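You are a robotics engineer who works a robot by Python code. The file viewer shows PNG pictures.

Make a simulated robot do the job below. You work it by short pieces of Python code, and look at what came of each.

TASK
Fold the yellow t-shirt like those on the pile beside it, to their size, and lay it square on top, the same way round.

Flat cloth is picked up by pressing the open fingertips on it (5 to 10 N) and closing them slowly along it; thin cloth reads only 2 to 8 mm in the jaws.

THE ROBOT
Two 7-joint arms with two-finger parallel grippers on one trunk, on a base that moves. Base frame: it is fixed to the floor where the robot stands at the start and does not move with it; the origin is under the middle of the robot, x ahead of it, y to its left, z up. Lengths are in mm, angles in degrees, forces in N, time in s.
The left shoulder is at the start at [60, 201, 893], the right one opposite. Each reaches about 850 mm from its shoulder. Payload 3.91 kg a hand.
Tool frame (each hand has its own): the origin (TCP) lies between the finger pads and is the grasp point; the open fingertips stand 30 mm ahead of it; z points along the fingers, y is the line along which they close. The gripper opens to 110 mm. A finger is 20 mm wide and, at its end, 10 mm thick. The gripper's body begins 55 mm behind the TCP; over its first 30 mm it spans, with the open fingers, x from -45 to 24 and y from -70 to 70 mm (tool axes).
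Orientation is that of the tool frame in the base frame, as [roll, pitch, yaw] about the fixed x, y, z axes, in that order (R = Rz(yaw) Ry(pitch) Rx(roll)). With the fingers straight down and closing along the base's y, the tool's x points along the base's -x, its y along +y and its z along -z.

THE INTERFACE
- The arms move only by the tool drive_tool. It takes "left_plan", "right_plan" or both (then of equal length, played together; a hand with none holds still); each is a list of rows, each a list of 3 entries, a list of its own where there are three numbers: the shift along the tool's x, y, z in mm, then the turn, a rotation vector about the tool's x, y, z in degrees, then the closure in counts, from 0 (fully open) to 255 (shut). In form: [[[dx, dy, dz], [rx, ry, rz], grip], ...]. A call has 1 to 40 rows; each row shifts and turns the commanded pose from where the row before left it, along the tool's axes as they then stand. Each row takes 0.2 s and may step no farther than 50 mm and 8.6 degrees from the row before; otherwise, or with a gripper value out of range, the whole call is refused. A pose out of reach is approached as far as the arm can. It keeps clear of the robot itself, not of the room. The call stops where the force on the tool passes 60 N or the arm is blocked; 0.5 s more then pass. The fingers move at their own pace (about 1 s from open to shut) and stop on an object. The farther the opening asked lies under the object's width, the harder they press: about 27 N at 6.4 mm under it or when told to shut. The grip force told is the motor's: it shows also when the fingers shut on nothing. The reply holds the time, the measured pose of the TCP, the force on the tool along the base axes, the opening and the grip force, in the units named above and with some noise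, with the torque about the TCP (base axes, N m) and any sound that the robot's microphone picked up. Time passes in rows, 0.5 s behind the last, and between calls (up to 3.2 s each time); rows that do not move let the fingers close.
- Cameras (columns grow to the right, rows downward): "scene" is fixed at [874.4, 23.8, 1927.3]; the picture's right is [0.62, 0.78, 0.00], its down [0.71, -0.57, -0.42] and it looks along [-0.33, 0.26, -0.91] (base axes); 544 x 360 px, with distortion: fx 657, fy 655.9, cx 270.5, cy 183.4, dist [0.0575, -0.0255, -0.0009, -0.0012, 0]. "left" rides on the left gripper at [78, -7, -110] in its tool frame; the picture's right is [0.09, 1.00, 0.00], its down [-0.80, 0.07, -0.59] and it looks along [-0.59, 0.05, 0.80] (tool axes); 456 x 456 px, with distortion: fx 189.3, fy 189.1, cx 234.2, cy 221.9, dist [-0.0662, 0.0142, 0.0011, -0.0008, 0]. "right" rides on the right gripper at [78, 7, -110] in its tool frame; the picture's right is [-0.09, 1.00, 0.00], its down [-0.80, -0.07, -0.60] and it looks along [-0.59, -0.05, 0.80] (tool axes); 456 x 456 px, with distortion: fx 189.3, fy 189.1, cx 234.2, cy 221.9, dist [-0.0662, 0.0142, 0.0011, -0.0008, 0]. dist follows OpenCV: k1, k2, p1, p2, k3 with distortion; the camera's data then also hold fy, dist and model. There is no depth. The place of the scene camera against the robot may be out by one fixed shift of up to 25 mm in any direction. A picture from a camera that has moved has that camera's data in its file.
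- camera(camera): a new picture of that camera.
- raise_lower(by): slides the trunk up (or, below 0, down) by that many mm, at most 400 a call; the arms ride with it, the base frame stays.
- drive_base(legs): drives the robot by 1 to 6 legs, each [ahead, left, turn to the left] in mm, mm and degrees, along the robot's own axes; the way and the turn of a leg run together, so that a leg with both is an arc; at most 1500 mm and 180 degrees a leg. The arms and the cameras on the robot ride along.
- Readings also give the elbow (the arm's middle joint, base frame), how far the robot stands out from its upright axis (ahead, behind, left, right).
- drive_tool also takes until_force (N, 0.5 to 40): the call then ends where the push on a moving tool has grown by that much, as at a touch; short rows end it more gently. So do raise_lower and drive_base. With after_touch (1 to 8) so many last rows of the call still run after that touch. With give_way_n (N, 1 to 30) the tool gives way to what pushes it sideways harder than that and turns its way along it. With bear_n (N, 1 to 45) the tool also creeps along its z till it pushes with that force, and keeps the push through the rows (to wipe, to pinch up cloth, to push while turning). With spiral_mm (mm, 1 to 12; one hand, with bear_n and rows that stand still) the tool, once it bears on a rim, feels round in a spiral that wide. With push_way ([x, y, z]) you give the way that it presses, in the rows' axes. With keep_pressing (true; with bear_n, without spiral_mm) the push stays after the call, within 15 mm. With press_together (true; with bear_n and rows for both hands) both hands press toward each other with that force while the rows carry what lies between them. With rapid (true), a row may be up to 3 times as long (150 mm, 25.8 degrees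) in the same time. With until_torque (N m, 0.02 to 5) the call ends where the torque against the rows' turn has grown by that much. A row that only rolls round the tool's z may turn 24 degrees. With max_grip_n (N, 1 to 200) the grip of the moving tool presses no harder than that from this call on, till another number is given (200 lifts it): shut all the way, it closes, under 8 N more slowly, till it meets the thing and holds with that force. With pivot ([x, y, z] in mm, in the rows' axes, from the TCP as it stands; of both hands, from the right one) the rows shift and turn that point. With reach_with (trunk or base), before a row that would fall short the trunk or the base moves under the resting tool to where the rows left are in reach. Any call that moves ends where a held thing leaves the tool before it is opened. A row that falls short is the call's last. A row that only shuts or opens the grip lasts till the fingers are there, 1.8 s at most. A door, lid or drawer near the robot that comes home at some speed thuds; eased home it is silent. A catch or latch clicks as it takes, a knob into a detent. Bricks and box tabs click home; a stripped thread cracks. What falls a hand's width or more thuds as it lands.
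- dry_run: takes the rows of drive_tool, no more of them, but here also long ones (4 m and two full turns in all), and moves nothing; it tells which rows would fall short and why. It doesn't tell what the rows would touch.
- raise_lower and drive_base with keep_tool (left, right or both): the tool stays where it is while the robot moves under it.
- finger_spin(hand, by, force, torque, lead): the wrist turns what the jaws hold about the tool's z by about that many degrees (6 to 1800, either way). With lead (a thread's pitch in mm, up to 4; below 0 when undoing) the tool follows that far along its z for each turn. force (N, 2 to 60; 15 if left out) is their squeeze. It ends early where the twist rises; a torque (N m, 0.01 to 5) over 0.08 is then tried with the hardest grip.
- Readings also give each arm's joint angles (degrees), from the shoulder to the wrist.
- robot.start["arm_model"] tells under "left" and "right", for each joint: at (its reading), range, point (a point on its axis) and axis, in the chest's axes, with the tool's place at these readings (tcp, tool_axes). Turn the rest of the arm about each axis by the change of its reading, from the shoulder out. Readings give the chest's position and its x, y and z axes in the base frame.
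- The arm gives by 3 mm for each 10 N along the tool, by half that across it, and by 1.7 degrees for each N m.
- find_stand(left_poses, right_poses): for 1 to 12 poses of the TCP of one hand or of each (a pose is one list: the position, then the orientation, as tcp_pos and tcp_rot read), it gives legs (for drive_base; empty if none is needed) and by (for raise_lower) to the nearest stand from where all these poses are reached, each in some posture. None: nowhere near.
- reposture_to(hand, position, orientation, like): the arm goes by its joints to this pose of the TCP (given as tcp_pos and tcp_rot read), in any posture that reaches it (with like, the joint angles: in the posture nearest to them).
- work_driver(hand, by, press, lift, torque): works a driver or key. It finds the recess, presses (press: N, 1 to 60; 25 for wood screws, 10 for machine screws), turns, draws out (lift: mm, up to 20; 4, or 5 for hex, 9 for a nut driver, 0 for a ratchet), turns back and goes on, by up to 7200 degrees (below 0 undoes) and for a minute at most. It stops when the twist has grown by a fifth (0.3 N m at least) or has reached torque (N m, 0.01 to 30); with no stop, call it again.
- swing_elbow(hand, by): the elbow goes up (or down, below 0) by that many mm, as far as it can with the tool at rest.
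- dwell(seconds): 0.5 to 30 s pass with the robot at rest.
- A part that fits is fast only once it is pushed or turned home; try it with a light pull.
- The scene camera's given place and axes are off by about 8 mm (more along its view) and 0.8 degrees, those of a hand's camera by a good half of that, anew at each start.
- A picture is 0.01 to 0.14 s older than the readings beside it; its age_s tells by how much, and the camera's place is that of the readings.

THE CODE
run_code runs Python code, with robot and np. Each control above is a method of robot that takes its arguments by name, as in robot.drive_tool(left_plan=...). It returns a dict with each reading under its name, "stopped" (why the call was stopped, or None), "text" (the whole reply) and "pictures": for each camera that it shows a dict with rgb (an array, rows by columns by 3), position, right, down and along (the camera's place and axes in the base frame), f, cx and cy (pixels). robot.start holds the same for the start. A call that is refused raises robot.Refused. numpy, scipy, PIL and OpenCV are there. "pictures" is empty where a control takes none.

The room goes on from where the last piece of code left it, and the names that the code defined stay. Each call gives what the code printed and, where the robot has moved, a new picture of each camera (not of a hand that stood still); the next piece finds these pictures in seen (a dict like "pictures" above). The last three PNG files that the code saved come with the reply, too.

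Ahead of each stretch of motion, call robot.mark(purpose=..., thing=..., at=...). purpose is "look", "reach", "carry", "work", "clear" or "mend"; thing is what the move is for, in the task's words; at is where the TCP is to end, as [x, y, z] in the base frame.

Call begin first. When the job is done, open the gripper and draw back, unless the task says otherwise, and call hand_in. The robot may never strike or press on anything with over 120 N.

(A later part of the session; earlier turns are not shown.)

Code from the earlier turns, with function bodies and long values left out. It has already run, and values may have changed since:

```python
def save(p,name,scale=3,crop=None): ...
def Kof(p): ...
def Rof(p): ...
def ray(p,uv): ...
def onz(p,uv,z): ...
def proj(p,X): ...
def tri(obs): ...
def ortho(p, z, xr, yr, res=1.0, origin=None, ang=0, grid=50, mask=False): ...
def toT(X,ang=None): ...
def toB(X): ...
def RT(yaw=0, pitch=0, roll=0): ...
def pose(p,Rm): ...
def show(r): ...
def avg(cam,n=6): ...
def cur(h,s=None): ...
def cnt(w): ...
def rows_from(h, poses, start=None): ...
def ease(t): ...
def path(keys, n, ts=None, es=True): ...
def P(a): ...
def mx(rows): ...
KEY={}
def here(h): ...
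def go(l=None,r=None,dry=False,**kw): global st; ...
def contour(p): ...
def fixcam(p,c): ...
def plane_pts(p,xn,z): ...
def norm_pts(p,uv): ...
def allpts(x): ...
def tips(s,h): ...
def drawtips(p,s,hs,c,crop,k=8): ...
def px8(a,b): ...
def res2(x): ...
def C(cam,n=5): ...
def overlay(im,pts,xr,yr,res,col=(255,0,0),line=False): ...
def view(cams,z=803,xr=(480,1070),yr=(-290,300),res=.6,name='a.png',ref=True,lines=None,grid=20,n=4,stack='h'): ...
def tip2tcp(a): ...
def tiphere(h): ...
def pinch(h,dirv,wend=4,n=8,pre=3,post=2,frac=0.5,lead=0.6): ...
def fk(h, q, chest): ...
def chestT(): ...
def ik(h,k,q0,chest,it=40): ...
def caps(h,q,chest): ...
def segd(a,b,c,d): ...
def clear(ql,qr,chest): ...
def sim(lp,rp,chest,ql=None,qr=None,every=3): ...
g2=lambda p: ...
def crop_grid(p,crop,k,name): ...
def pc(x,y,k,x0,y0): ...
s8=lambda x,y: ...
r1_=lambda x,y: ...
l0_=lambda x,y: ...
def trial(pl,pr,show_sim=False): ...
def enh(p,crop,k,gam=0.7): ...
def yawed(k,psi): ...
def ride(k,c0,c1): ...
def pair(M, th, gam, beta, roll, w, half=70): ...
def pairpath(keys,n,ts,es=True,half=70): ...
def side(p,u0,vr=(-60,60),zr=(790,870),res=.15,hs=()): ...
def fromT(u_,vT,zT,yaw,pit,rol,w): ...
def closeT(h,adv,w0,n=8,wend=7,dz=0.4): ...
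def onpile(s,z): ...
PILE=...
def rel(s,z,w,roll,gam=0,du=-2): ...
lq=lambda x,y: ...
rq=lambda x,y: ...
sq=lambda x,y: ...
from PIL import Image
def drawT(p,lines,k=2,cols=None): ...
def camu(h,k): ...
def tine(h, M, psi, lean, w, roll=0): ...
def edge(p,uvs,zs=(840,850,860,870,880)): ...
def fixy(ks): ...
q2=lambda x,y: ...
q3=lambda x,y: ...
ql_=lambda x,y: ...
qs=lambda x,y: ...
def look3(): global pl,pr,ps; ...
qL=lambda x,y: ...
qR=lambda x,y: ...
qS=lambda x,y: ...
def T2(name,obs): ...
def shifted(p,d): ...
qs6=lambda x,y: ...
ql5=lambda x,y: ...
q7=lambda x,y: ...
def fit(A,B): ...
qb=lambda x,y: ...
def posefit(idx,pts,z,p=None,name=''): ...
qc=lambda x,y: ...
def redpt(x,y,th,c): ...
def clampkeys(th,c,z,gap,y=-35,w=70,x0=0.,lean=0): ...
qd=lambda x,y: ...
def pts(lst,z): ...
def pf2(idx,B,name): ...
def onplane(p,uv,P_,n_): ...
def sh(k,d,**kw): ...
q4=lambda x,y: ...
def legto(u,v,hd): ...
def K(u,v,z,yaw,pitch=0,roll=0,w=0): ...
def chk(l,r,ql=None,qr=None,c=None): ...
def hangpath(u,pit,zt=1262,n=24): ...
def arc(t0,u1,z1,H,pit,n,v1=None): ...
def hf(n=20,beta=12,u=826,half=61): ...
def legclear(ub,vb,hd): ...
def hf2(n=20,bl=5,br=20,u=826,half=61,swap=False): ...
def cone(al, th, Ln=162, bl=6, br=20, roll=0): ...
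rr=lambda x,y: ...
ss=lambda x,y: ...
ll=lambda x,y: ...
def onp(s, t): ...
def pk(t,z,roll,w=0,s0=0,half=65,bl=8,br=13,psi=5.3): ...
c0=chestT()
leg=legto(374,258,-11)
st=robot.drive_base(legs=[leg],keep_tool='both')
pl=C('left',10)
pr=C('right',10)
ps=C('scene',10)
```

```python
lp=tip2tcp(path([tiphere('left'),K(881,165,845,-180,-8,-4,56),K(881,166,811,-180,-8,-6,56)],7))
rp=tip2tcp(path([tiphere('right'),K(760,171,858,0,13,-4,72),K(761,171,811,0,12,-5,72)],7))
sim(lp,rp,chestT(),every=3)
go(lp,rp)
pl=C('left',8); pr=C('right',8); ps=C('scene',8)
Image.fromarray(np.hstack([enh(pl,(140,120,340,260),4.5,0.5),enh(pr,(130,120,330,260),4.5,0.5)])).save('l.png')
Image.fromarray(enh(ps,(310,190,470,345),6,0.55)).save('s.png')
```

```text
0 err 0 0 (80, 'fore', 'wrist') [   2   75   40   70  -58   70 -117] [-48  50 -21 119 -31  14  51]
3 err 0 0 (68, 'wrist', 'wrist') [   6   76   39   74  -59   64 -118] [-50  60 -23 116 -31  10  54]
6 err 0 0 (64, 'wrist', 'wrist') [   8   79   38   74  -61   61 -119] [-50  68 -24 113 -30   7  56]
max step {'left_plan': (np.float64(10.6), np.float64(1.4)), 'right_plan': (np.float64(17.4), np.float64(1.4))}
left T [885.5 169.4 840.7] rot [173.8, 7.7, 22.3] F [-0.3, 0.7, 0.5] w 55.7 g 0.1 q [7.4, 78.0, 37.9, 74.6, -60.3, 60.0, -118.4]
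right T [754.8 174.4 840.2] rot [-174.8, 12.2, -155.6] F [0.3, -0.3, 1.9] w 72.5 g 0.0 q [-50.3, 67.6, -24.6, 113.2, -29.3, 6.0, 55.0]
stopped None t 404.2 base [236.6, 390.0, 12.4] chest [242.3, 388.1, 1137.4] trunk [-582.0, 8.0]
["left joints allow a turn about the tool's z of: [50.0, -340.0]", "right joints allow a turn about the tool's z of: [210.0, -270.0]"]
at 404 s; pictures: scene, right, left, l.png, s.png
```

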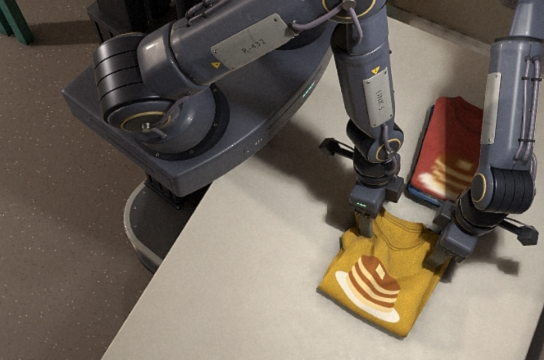

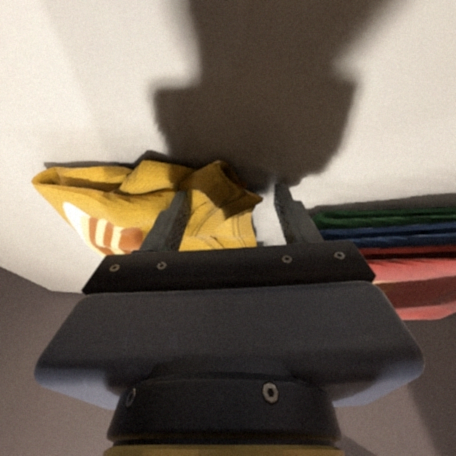

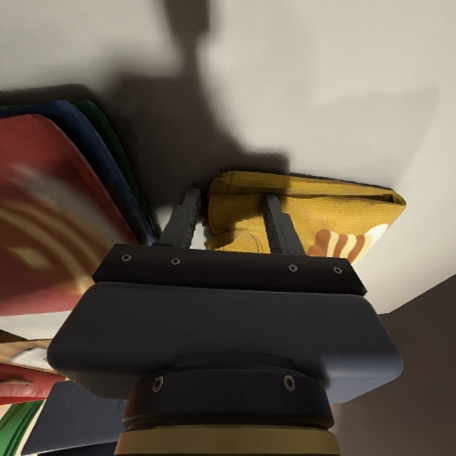

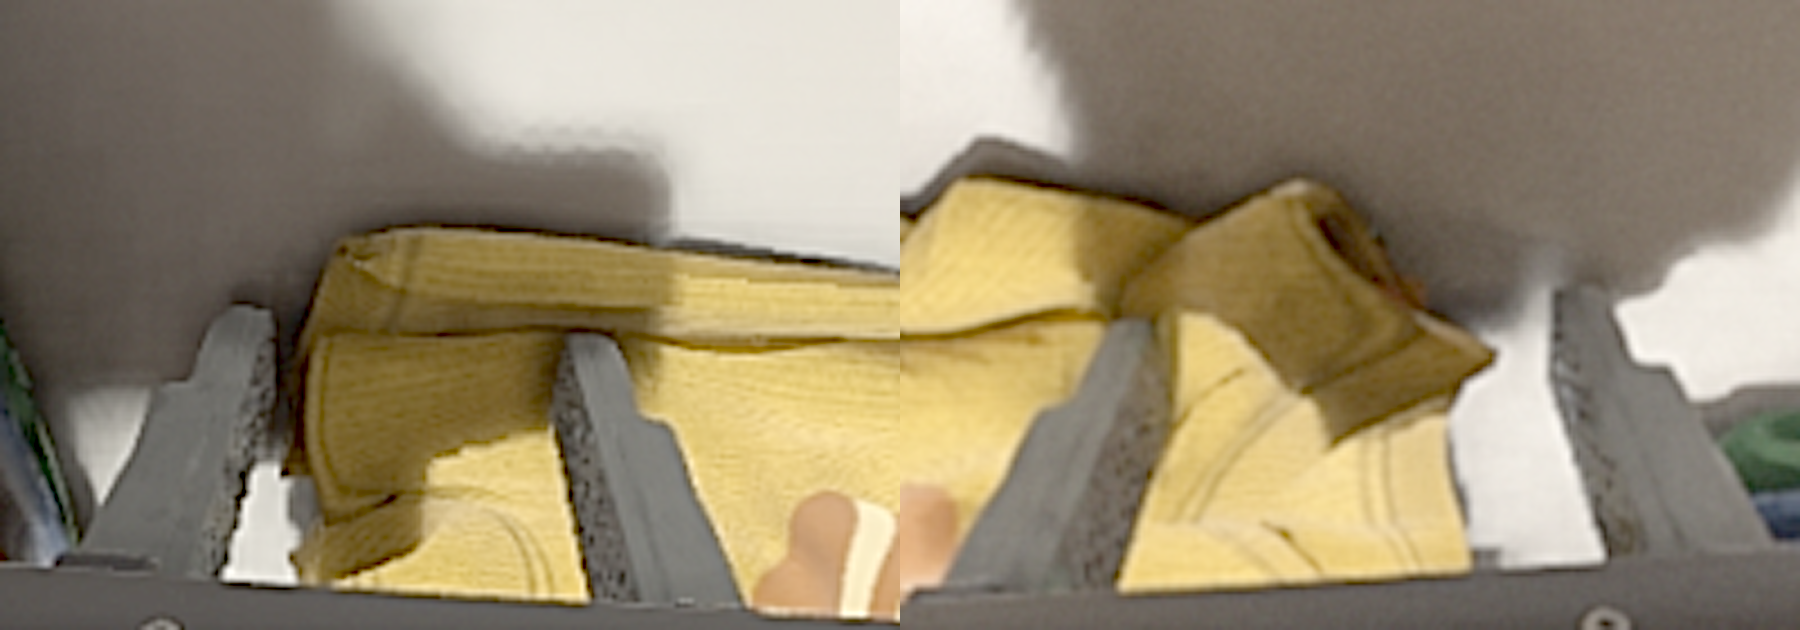

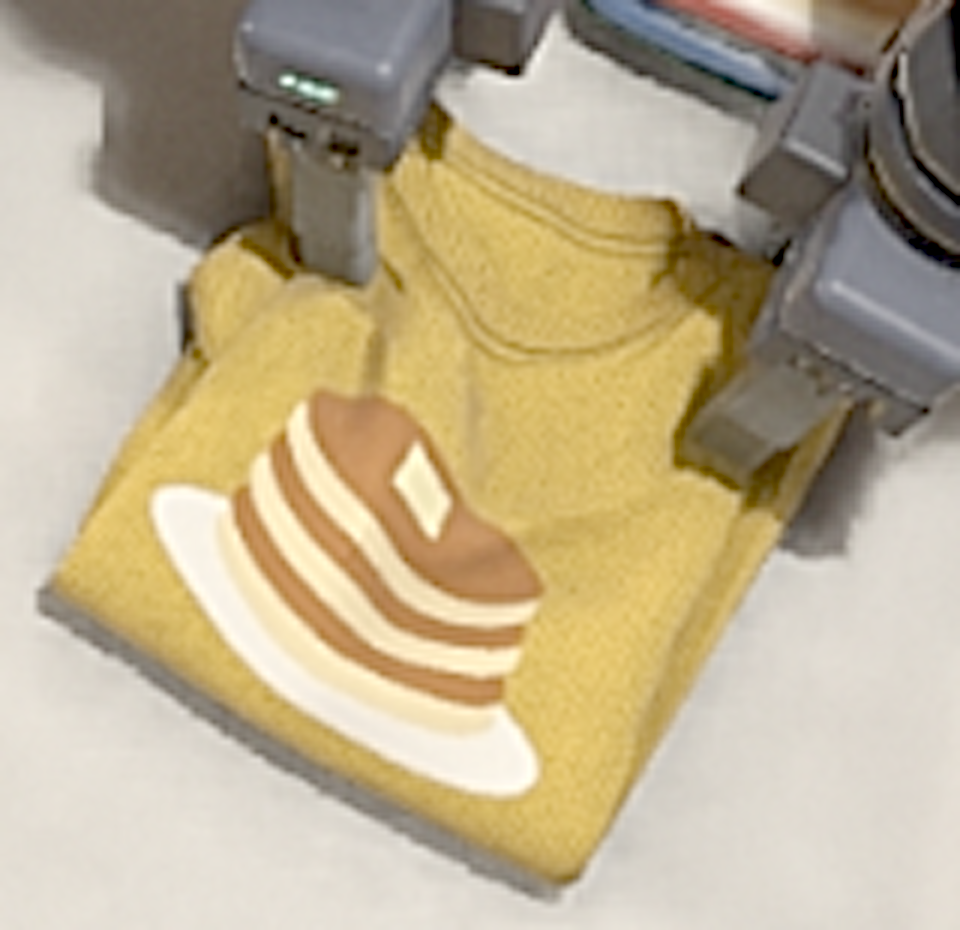

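```python
def edgepinch(h,r0,r1,n=10,pre=5,post=3,wend=8):
    k=tiphere(h);w0=st[h+'_grip_width'];y=lambda r:np.array([0,np.cos(np.radians(r)),np.sin(np.radians(r))])
    I=k[:3]-w0/2*y(k[5]);rows=[]
    for i in range(pre):
        q=k.copy();q[5]=k[5]+(r0-k[5])*min(1,(i+1)/2);q[:3]=I+w0/2*y(q[5]);q[6]=w0;rows.append(q)
    for i in range(1,n+1):
        q=k.copy();q[5]=r0+(r1-r0)*i/n;wl=max(wend,w0*(1-(i+.3)/n));q[:3]=I+wl/2*y(q[5]);q[6]=w0*(1-i/n);rows.append(q)
    rows+=[q]*post
    return tip2tcp(np.array(rows))
lp=edgepinch('left',-7,-13);rp=edgepinch('right',-7.5,-14)
go(lp,rp,bear_n=8,max_grip_n=200)
pl=C('left',8); pr=C('right',8); ps=C('scene',8)
Image.fromarray(np.hstack([enh(pl,(140,120,340,260),4.5,0.5),enh(pr,(130,120,330,260),4.5,0.5)])).save('l.png')
Image.fromarray(enh(ps,(310,190,470,345),6,0.55)).save('s.png')
```

```text
max step {'left_plan': (np.float64(3.3), np.float64(0.6)), 'right_plan': (np.float64(4.4), np.float64(1.2))}
left T [883.8 147.5 835.9] rot [167.0, 8.1, 21.5] F [-3.1, 1.0, 8.4] w 8.1 g 27.0 q [9.0, 80.1, 40.1, 74.0, -59.2, 55.5, -120.8]
right T [756.7 146.6 837.2] rot [-165.7, 11.7, -153.9] F [-0.3, 1.7, 6.6] w 9.8 g 26.9 q [-54.5, 71.4, -29.6, 111.8, -29.1, 10.6, 55.8]
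stopped None t 408.0 base [236.5, 390.0, 12.4] chest [241.3, 388.1, 1137.5] trunk [-582.0, 8.0]
["left joints allow a turn about the tool's z of: [50.0, -340.0]", "right joints allow a turn about the tool's z of: [210.0, -260.0]"]
at 408 s; pictures: scene, right, left, l.png, s.png
```

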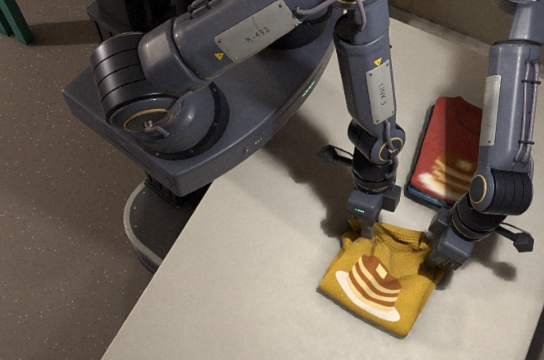

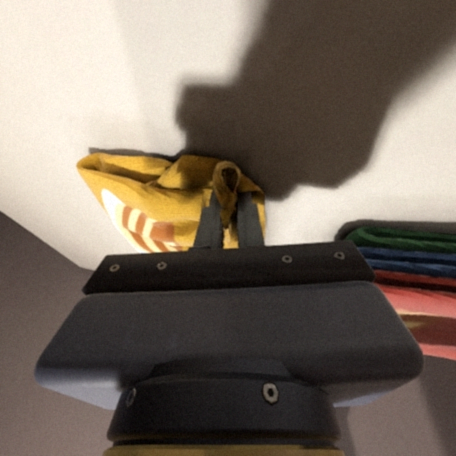

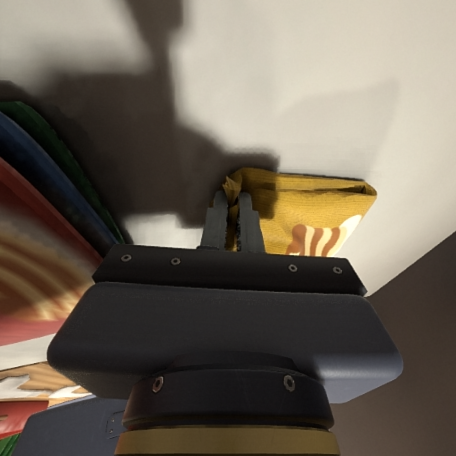

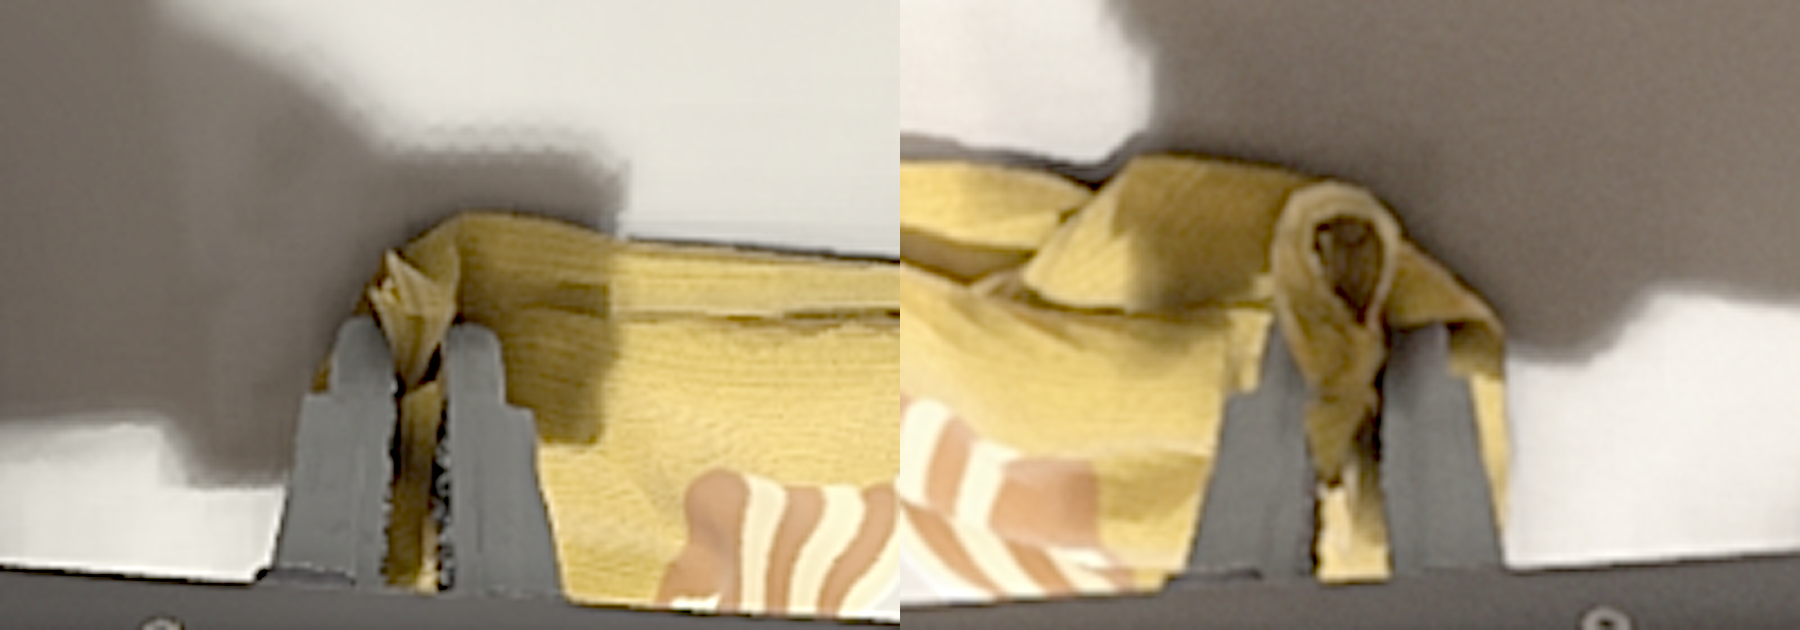

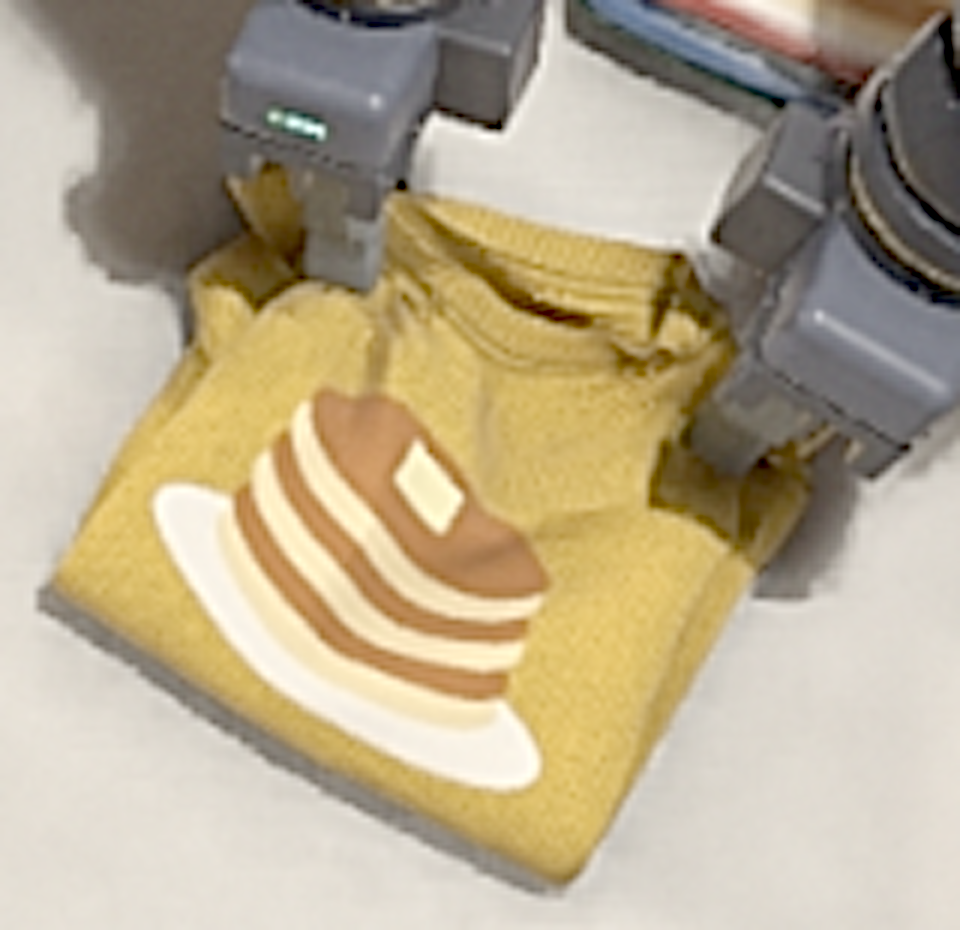

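```python
k0=tiphere('left');r0=tiphere('right');k0[6]=r0[6]=0;print(k0.round(1),r0.round(1))
L=[k0,K(880,136,868,-180,-8,-6,0)];R=[r0,K(762,135,869,0,12,-6,0)]
lp,rp=tip2tcp(path(L,6)),tip2tcp(path(R,6))
robot.mark(purpose='carry',thing='yellow t-shirt, folded, onto the pile',at=list(toB([864,398,905])))
go(lp,rp)
pl=C('left',8); pr=C('right',8); ps=C('scene',8)
Image.fromarray(np.hstack([enh(pl,(170,100,370,260),4.5,0.5),enh(pr,(100,100,300,260),4.5,0.5)])).save('l.png')
Image.fromarray(enh(ps,(310,190,470,345),6,0.55)).save('s.png')
```

```text
[ 879.7  140.9  807.  -180.    -8.   -13.     0. ] [762.9 139.5 808.7   0.   12.  -14.    0. ]
max step {'left_plan': (np.float64(13.1), np.float64(1.5)), 'right_plan': (np.float64(13.0), np.float64(1.7))}
left T [884.3 140.3 893.6] rot [173.9, 8.0, 22.6] F [-0.7, 0.6, -0.1] w 7.8 g 26.2 q [2.6, 74.6, 40.0, 72.3, -56.0, 65.3, -117.2]
right T [756.3 136.7 894.7] rot [-173.8, 11.8, -155.1] F [0.6, 0.2, -0.2] w 9.8 g 26.3 q [-47.0, 55.4, -24.9, 117.5, -31.0, 12.5, 48.2]
stopped None t 410.5 base [236.6, 390.0, 12.4] chest [242.5, 387.8, 1137.4] trunk [-582.0, 8.0]
["left joints allow a turn about the tool's z of: [60.0, -340.0]", "right joints allow a turn about the tool's z of: [210.0, -260.0]"]
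at 411 s; pictures: scene, right, left, l.png, s.png
```

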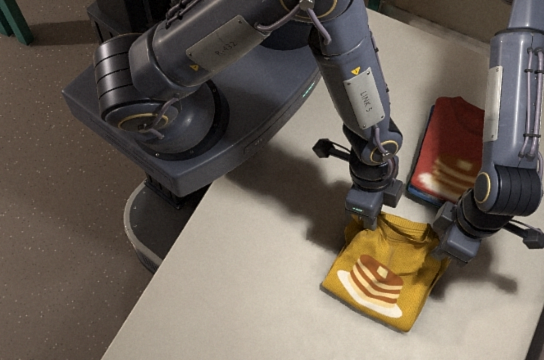

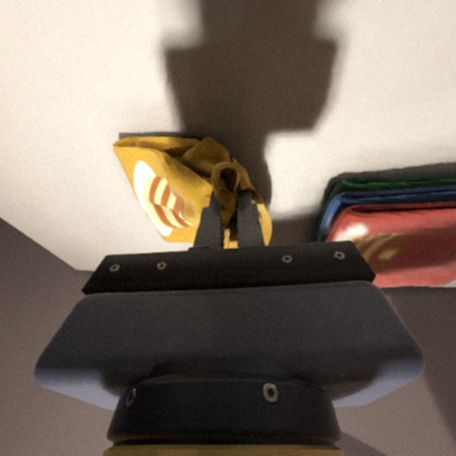

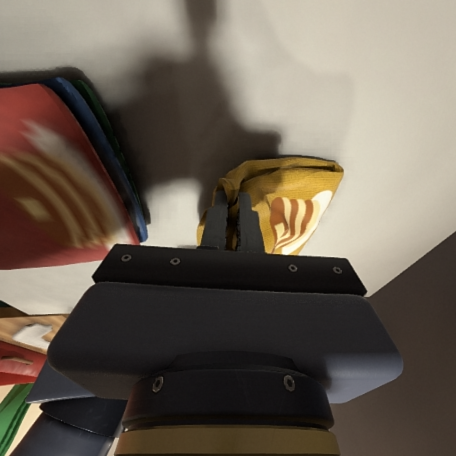

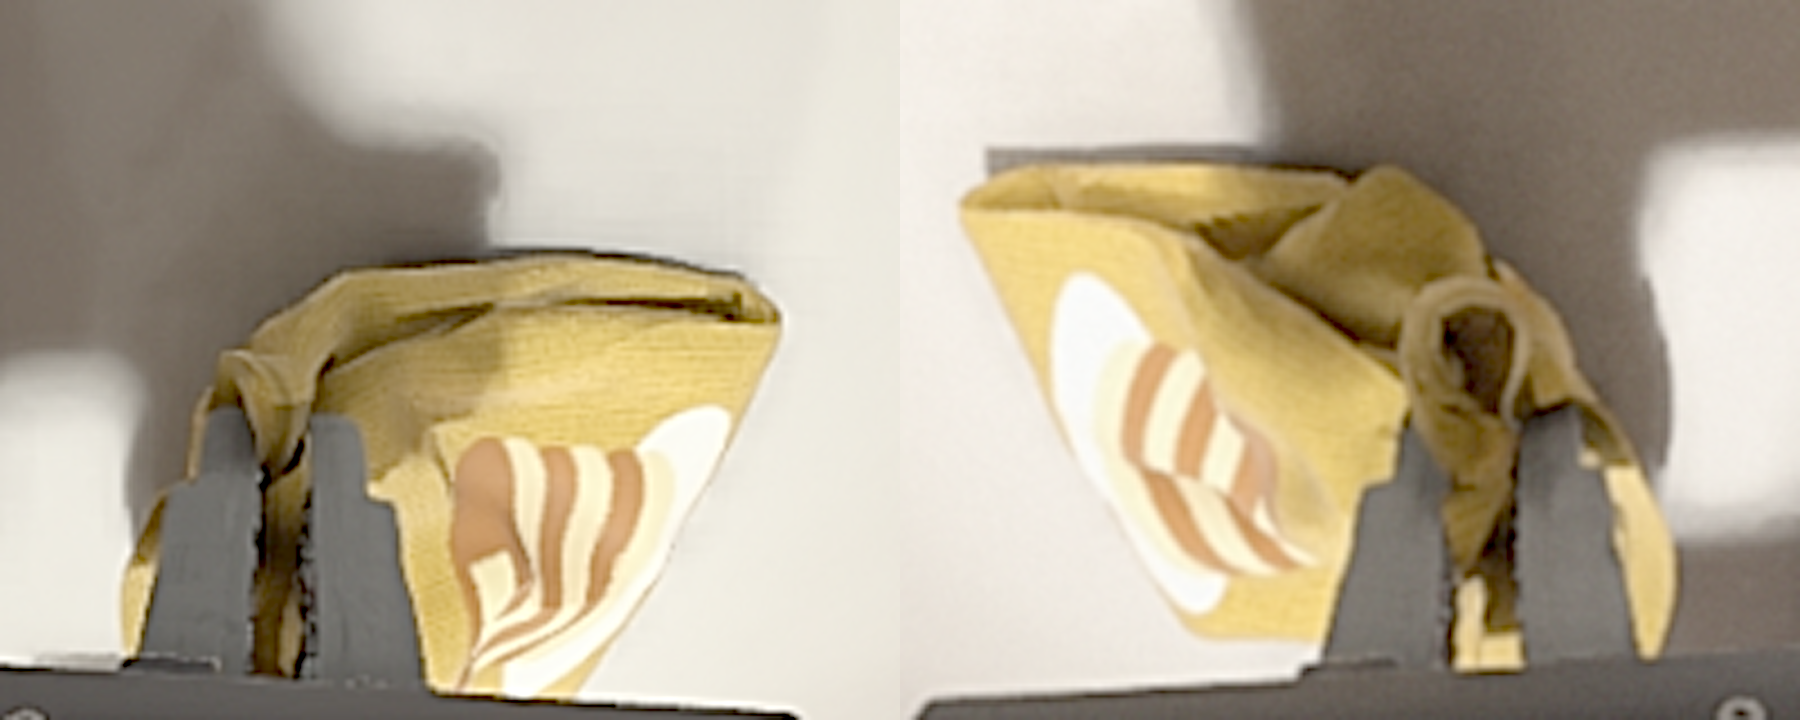

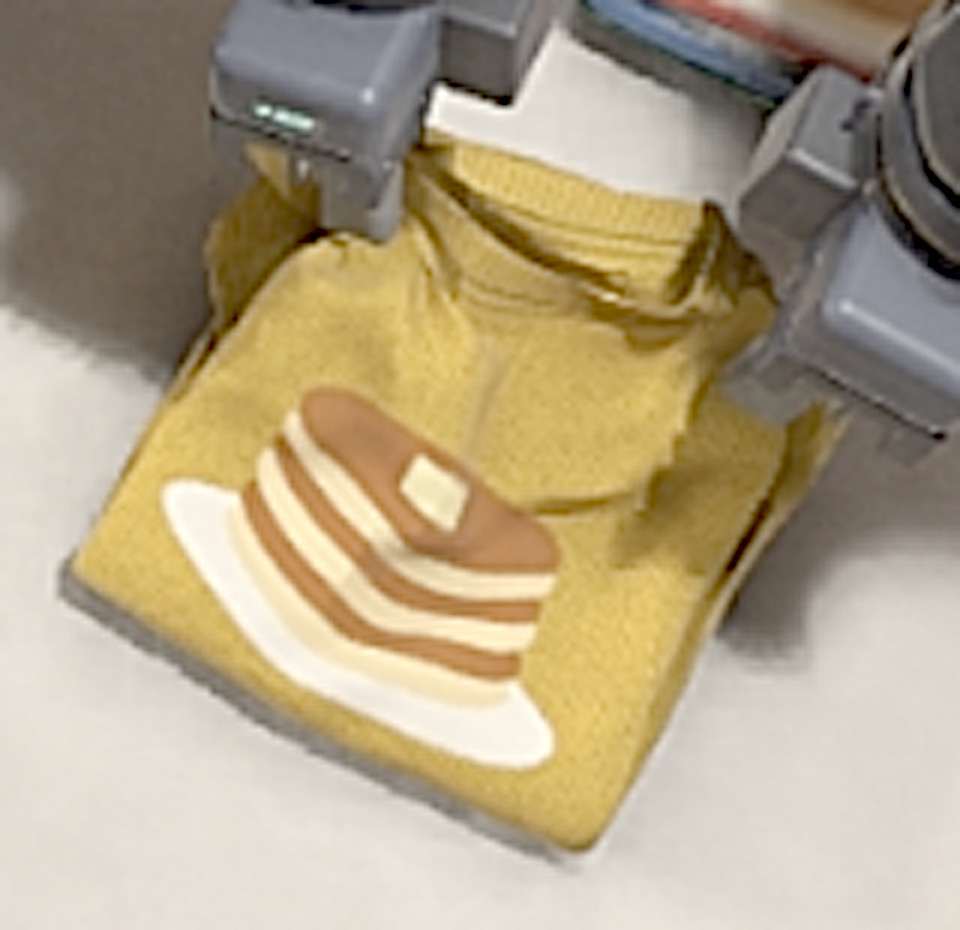

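```python
k0=tiphere('left');r0=tiphere('right');k0[6]=r0[6]=0
F,N=pk(22,1052,-12,half=60,bl=8,br=12)
L=[k0,K(884,125,965,-180,-8,-6,0),K(900,160,1042,-178,-8,-9,0),F];R=[r0,K(765,122,965,0,12,-6,0),K(781,155,1042,2,12,-9,0),N]
ts=[0,1,2,3.2]
lp,rp=tip2tcp(path(L,17,ts)),tip2tcp(path(R,17,ts))
sim(lp,rp,chestT(),every=4);print(camu('left',lp[-1]))
d=go(lp,rp,dry=True)
if 'every row' in d['text']:
    go(lp,rp)
    pl=C('left',10); pr=C('right',10); ps=C('scene',10)
    Image.fromarray(np.hstack([enh(pl,(140,80,340,260),4.5,0.5),enh(pr,(130,80,330,260),4.5,0.5)])).save('l.png')
    Image.fromarray(enh(ps,(370,100,544,260),6,0.55)).save('s.png')
```

```text
0 err 0 0 (63, 'wrist', 'wrist') [   2   74   41   72  -55   67 -118] [-46  54 -25 118 -31  14  48]
4 err 0 0 (66, 'wrist', 'wrist') [  -1   69   44   69  -52   74 -118] [-46  40 -22 118 -30  27  42]
8 err 0 0 (67, 'wrist', 'wrist') [   1   61   48   67  -47   82 -120] [-50  32 -18 110 -27  46  39]
12 err 0 0 (63, 'fore', 'wrist') [  10   56   50   70  -44   82 -125] [-54  39 -15  99 -26  54  40]
16 err 0 0 (55, 'fore', 'wrist') [  19   52   52   72  -43   81 -131] [-57  47 -13  88 -24  59  42]
[1027.93643454  318.65429089 1175.53430202]
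max step {'left_plan': (np.float64(24.8), np.float64(1.1)), 'right_plan': (np.float64(24.7), np.float64(1.3))}
every row is in reach
max step {'left_plan': (np.float64(24.8), np.float64(1.1)), 'right_plan': (np.float64(24.7), np.float64(1.3))}
left T [ 937.6  284.2 1081.2] rot [167.7, 7.7, 27.0] F [-1.5, 0.3, -0.3] w 7.8 g 26.7 q [20.0, 51.1, 52.5, 73.3, -43.0, 80.9, -130.8]
right T [ 809.2  271.6 1080.9] rot [-168.1, 11.7, -149.2] F [0.5, 0.1, -0.2] w 9.8 g 26.5 q [-57.3, 46.4, -13.4, 87.8, -23.6, 58.9, 41.6]
stopped None t 415.0 base [236.6, 390.0, 12.4] chest [242.1, 388.7, 1137.6] trunk [-582.0, 8.0]
["left joints allow a turn about the tool's z of: [50.0, -340.0]", "right joints allow a turn about the tool's z of: [180.0, -240.0]"]
at 417 s; pictures: scene, right, left, l.png, s.png
```

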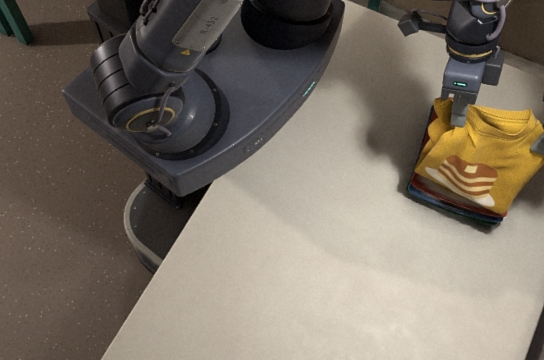

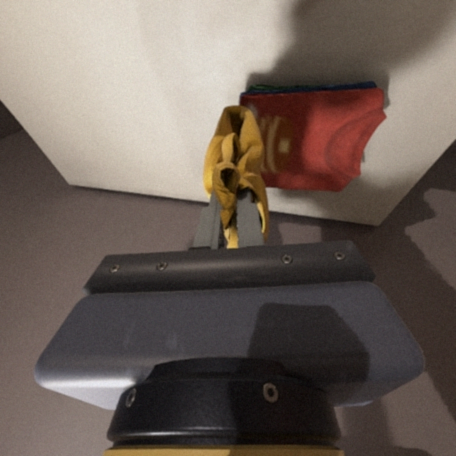

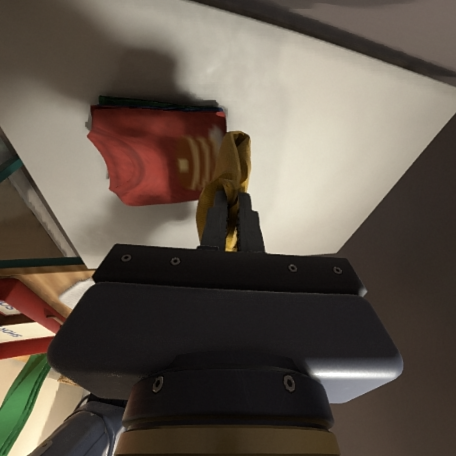

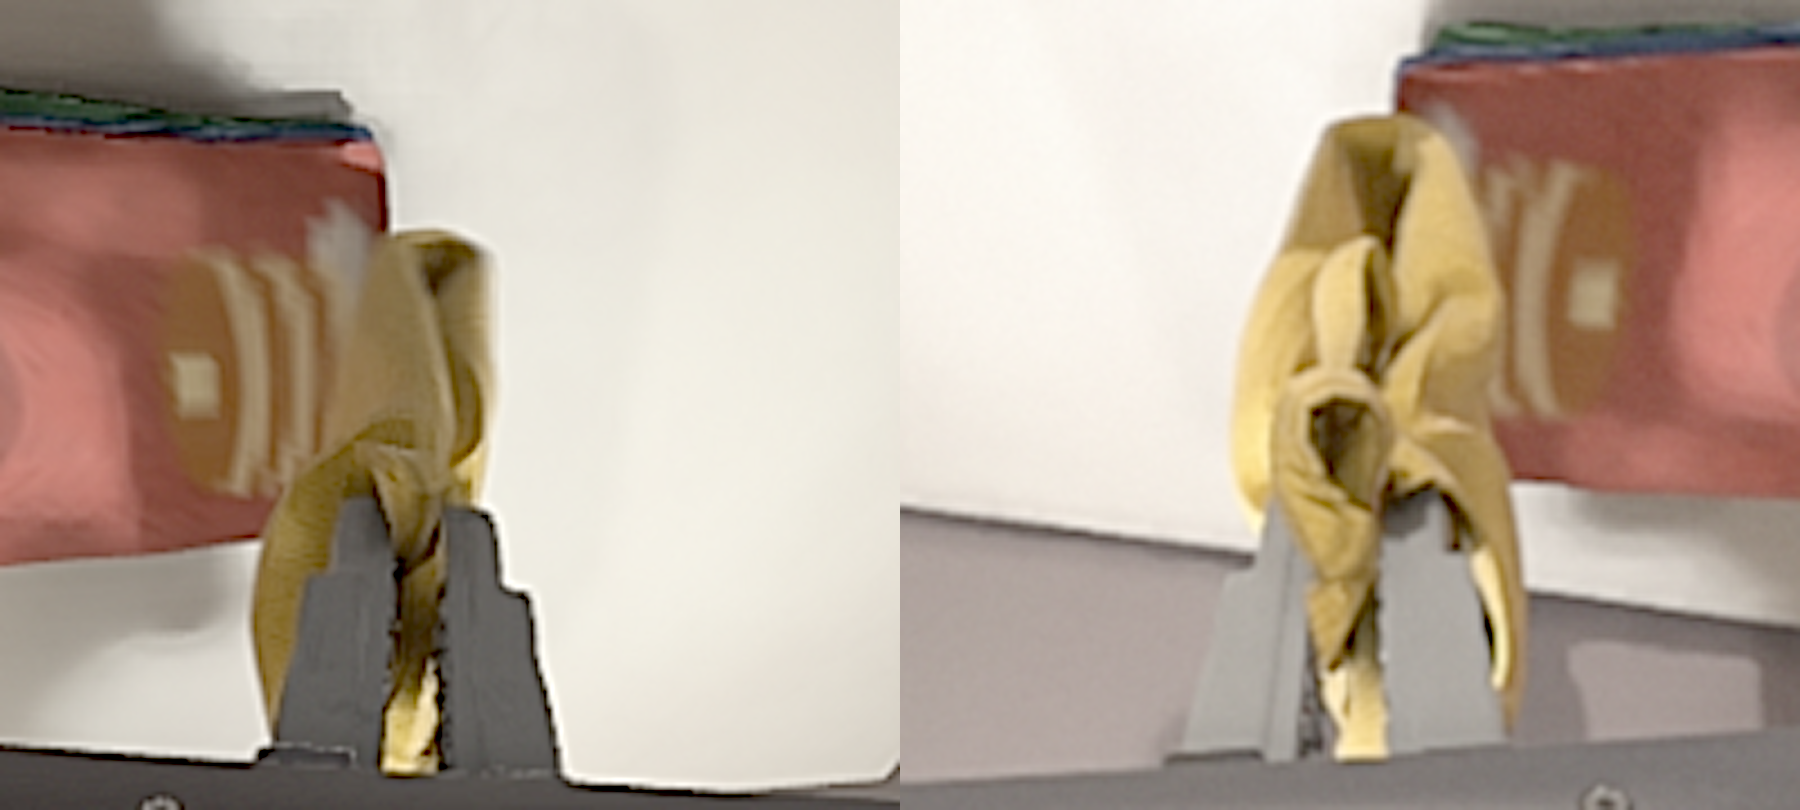

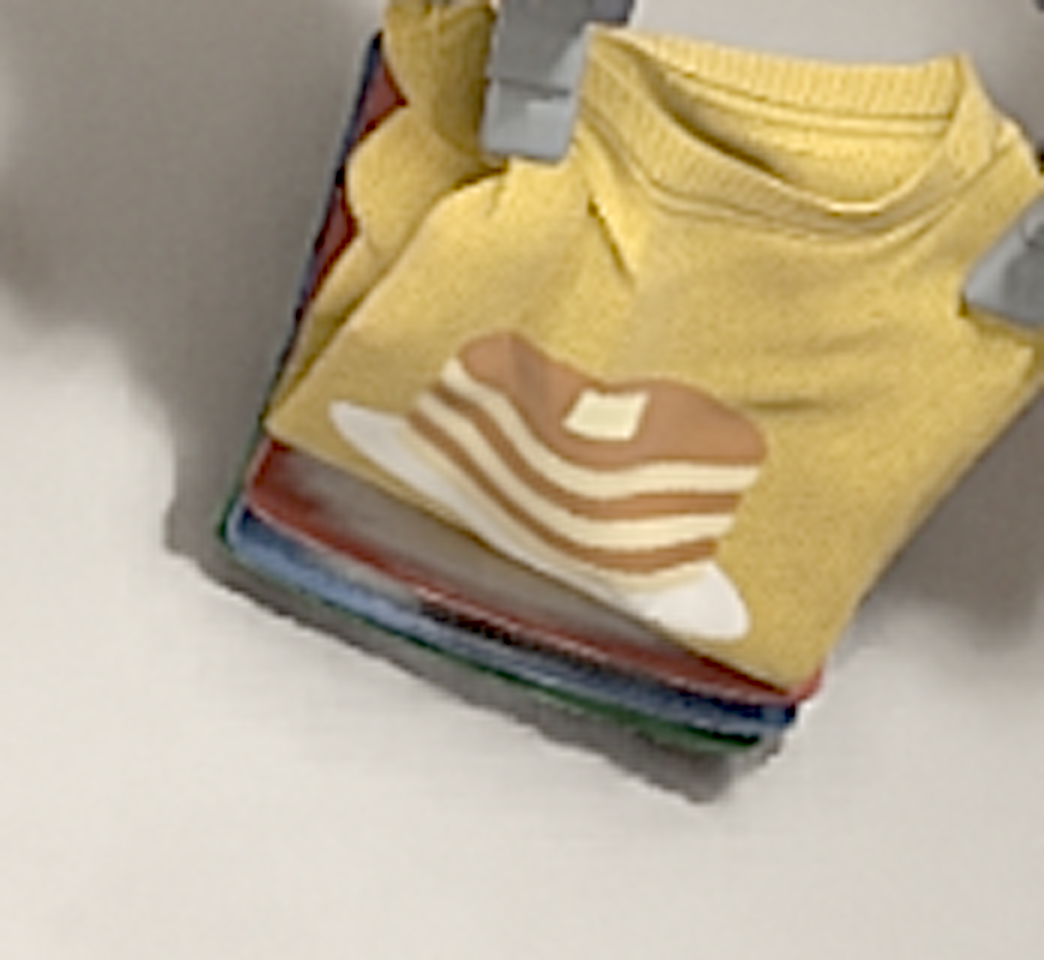

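```python
ss=lambda x,y:pc(x,y,6,370,100); ll=lambda x,y:pc(x,y,4.5,140,80); rr=lambda x,y:pc(x-900,y,4.5,130,80)
def topile(X):
    a=np.radians(5.3);d=np.array(X[:2])-[877,249];return np.array([d@[np.cos(a),np.sin(a)],d@[-np.sin(a),np.cos(a)],X[2]]).round(1)
for nm,obs in (('near -v',[(ps,ss(264,428)),(pr,rr(1330,126))]),('near mid',[(ps,ss(264,420)),(pr,rr(1372,117))]),('far -v',[(ps,ss(805,690)),(pl,ll(482,244))]),('far mid',[(ps,ss(812,685)),(pl,ll(440,232))]),('sleeve',[(ps,ss(347,175)),(pr,rr(1362,237))])):
    print(topile(T2(nm,obs)))
print('grips',topile(tiphere('left')),topile(tiphere('right')))
view([pl,pr],z=859,xr=(740,1000),yr=(220,490),res=.35,name='a.png',ref=False,lines=[PILE])
```

```text
near -v [789. 230. 914.] [1.1, 1.1]
[-89.8 -10.5 914.3]
near mid [788. 240. 902.] [2.1, 2.1]
[-89.2  -0.9 902.5]
far -v [948. 228. 907.] [0.1, 0.1]
[ 69.2 -27.2 907.1]
far mid [949. 239. 895.] [2.4, 2.4]
[ 70.9 -17.  895.4]
sleeve [ 779.  257. 1006.] [0.2, 0.2]
[ -96.3   17.3 1005.9]
grips [  59.4   23.3 1052.1] [ -59.2   22.6 1052.2]
at 417 s; pictures: a.png
```

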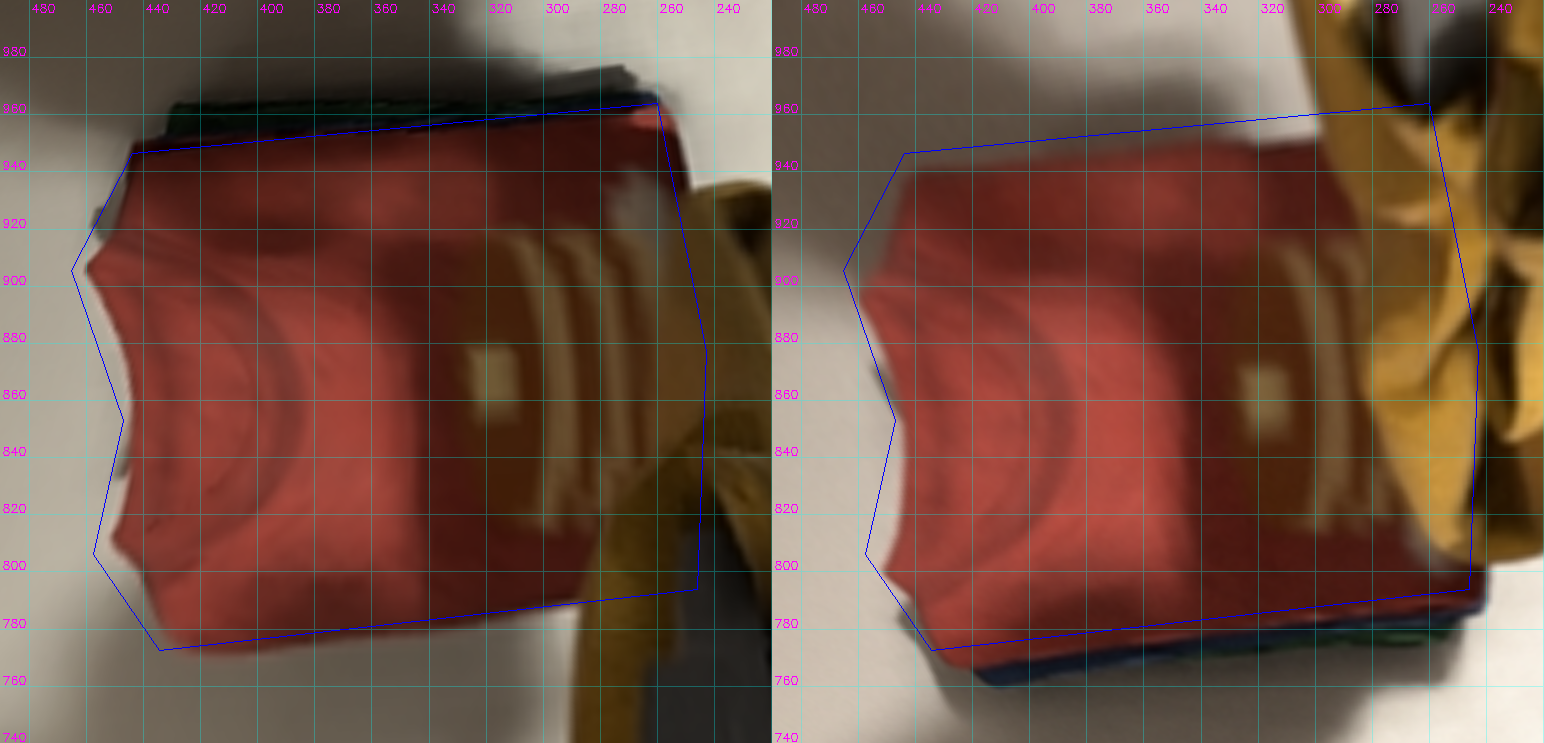

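```python
def pk2(t,z,roll,s0=0,psi=8.5,dz=0,w=0,half=59.5):
    M=onp(s0,t);e=half*np.array([np.cos(np.radians(psi)),np.sin(np.radians(psi))])
    return yawed(np.r_[M+e,z+dz,-180,-8,roll,w],psi),yawed(np.r_[M-e,z-dz,0,12,roll,w],psi)
k0=tiphere('left');r0=tiphere('right');k0[6]=r0[6]=0
ks=[(k0,r0),pk2(38,1018,-16,4,10.5,3.5),pk2(66,992,-20,3,10,3.5),pk2(96,960,-24,2,9.5,3)]
ts=[0,1.2,2.2,3.3]
lp,rp=tip2tcp(path([a for a,b in ks],12,ts)),tip2tcp(path([b for a,b in ks],12,ts))
sim(lp,rp,chestT(),every=4);print(camu('left',lp[-1]))
d=go(lp,rp,dry=True)
if 'every row' in d['text']:
    go(lp,rp)
    pl=C('left',10); pr=C('right',10); ps=C('scene',10)
    Image.fromarray(np.hstack([enh(pl,(140,80,340,260),4.5,0.5),enh(pr,(130,80,330,260),4.5,0.5)])).save('l.png')
    Image.fromarray(enh(ps,(370,90,544,250),6,0.55)).save('s.png')
    view([pl,pr,ps],z=868,xr=(740,1000),yr=(210,480),res=.45,name='a.png',ref=False,lines=[PILE])
```

```text
0 err 0 0 (55, 'fore', 'wrist') [  20   52   52   73  -43   80 -131] [-57  47 -13  88 -24  58  41]
4 err 0 0 (62, 'fore', 'wrist') [  28   51   53   79  -42   72 -130] [-59  53 -14  88 -27  55  41]
8 err 0 0 (54, 'fore', 'wrist') [  38   53   55   85  -42   65 -138] [-63  63 -14  81 -27  59  47]
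11 err 0 0 (51, 'fore', 'wrist') [  42   54   55   86  -42   63 -141] [-65  68 -14  77 -27  60  49]
[1014.5729095   428.12686113 1076.88753452]
max step {'left_plan': (np.float64(14.6), np.float64(1.7)), 'right_plan': (np.float64(15.5), np.float64(1.7))}
every row is in reach
max step {'left_plan': (np.float64(14.6), np.float64(1.7)), 'right_plan': (np.float64(15.5), np.float64(1.7))}
left T [930.9 367.  990.5] rot [155.8, 7.5, 29.6] F [-2.0, 0.4, -0.7] w 7.8 g 26.5 q [42.5, 53.5, 55.5, 86.4, -41.7, 62.9, -141.1]
right T [802.9 344.5 983.9] rot [-155.5, 10.9, -142.0] F [0.5, 0.5, 0.1] w 9.8 g 26.6 q [-65.0, 67.5, -14.4, 77.5, -27.6, 60.1, 49.0]
stopped None t 419.5 base [236.6, 390.0, 12.4] chest [241.7, 389.3, 1137.3] trunk [-582.0, 8.0]
["left joints allow a turn about the tool's z of: [40.0, -360.0]", "right joints allow a turn about the tool's z of: [160.0, -240.0]"]
at 419 s; pictures: scene, right, left, l.png, s.png, a.png
```

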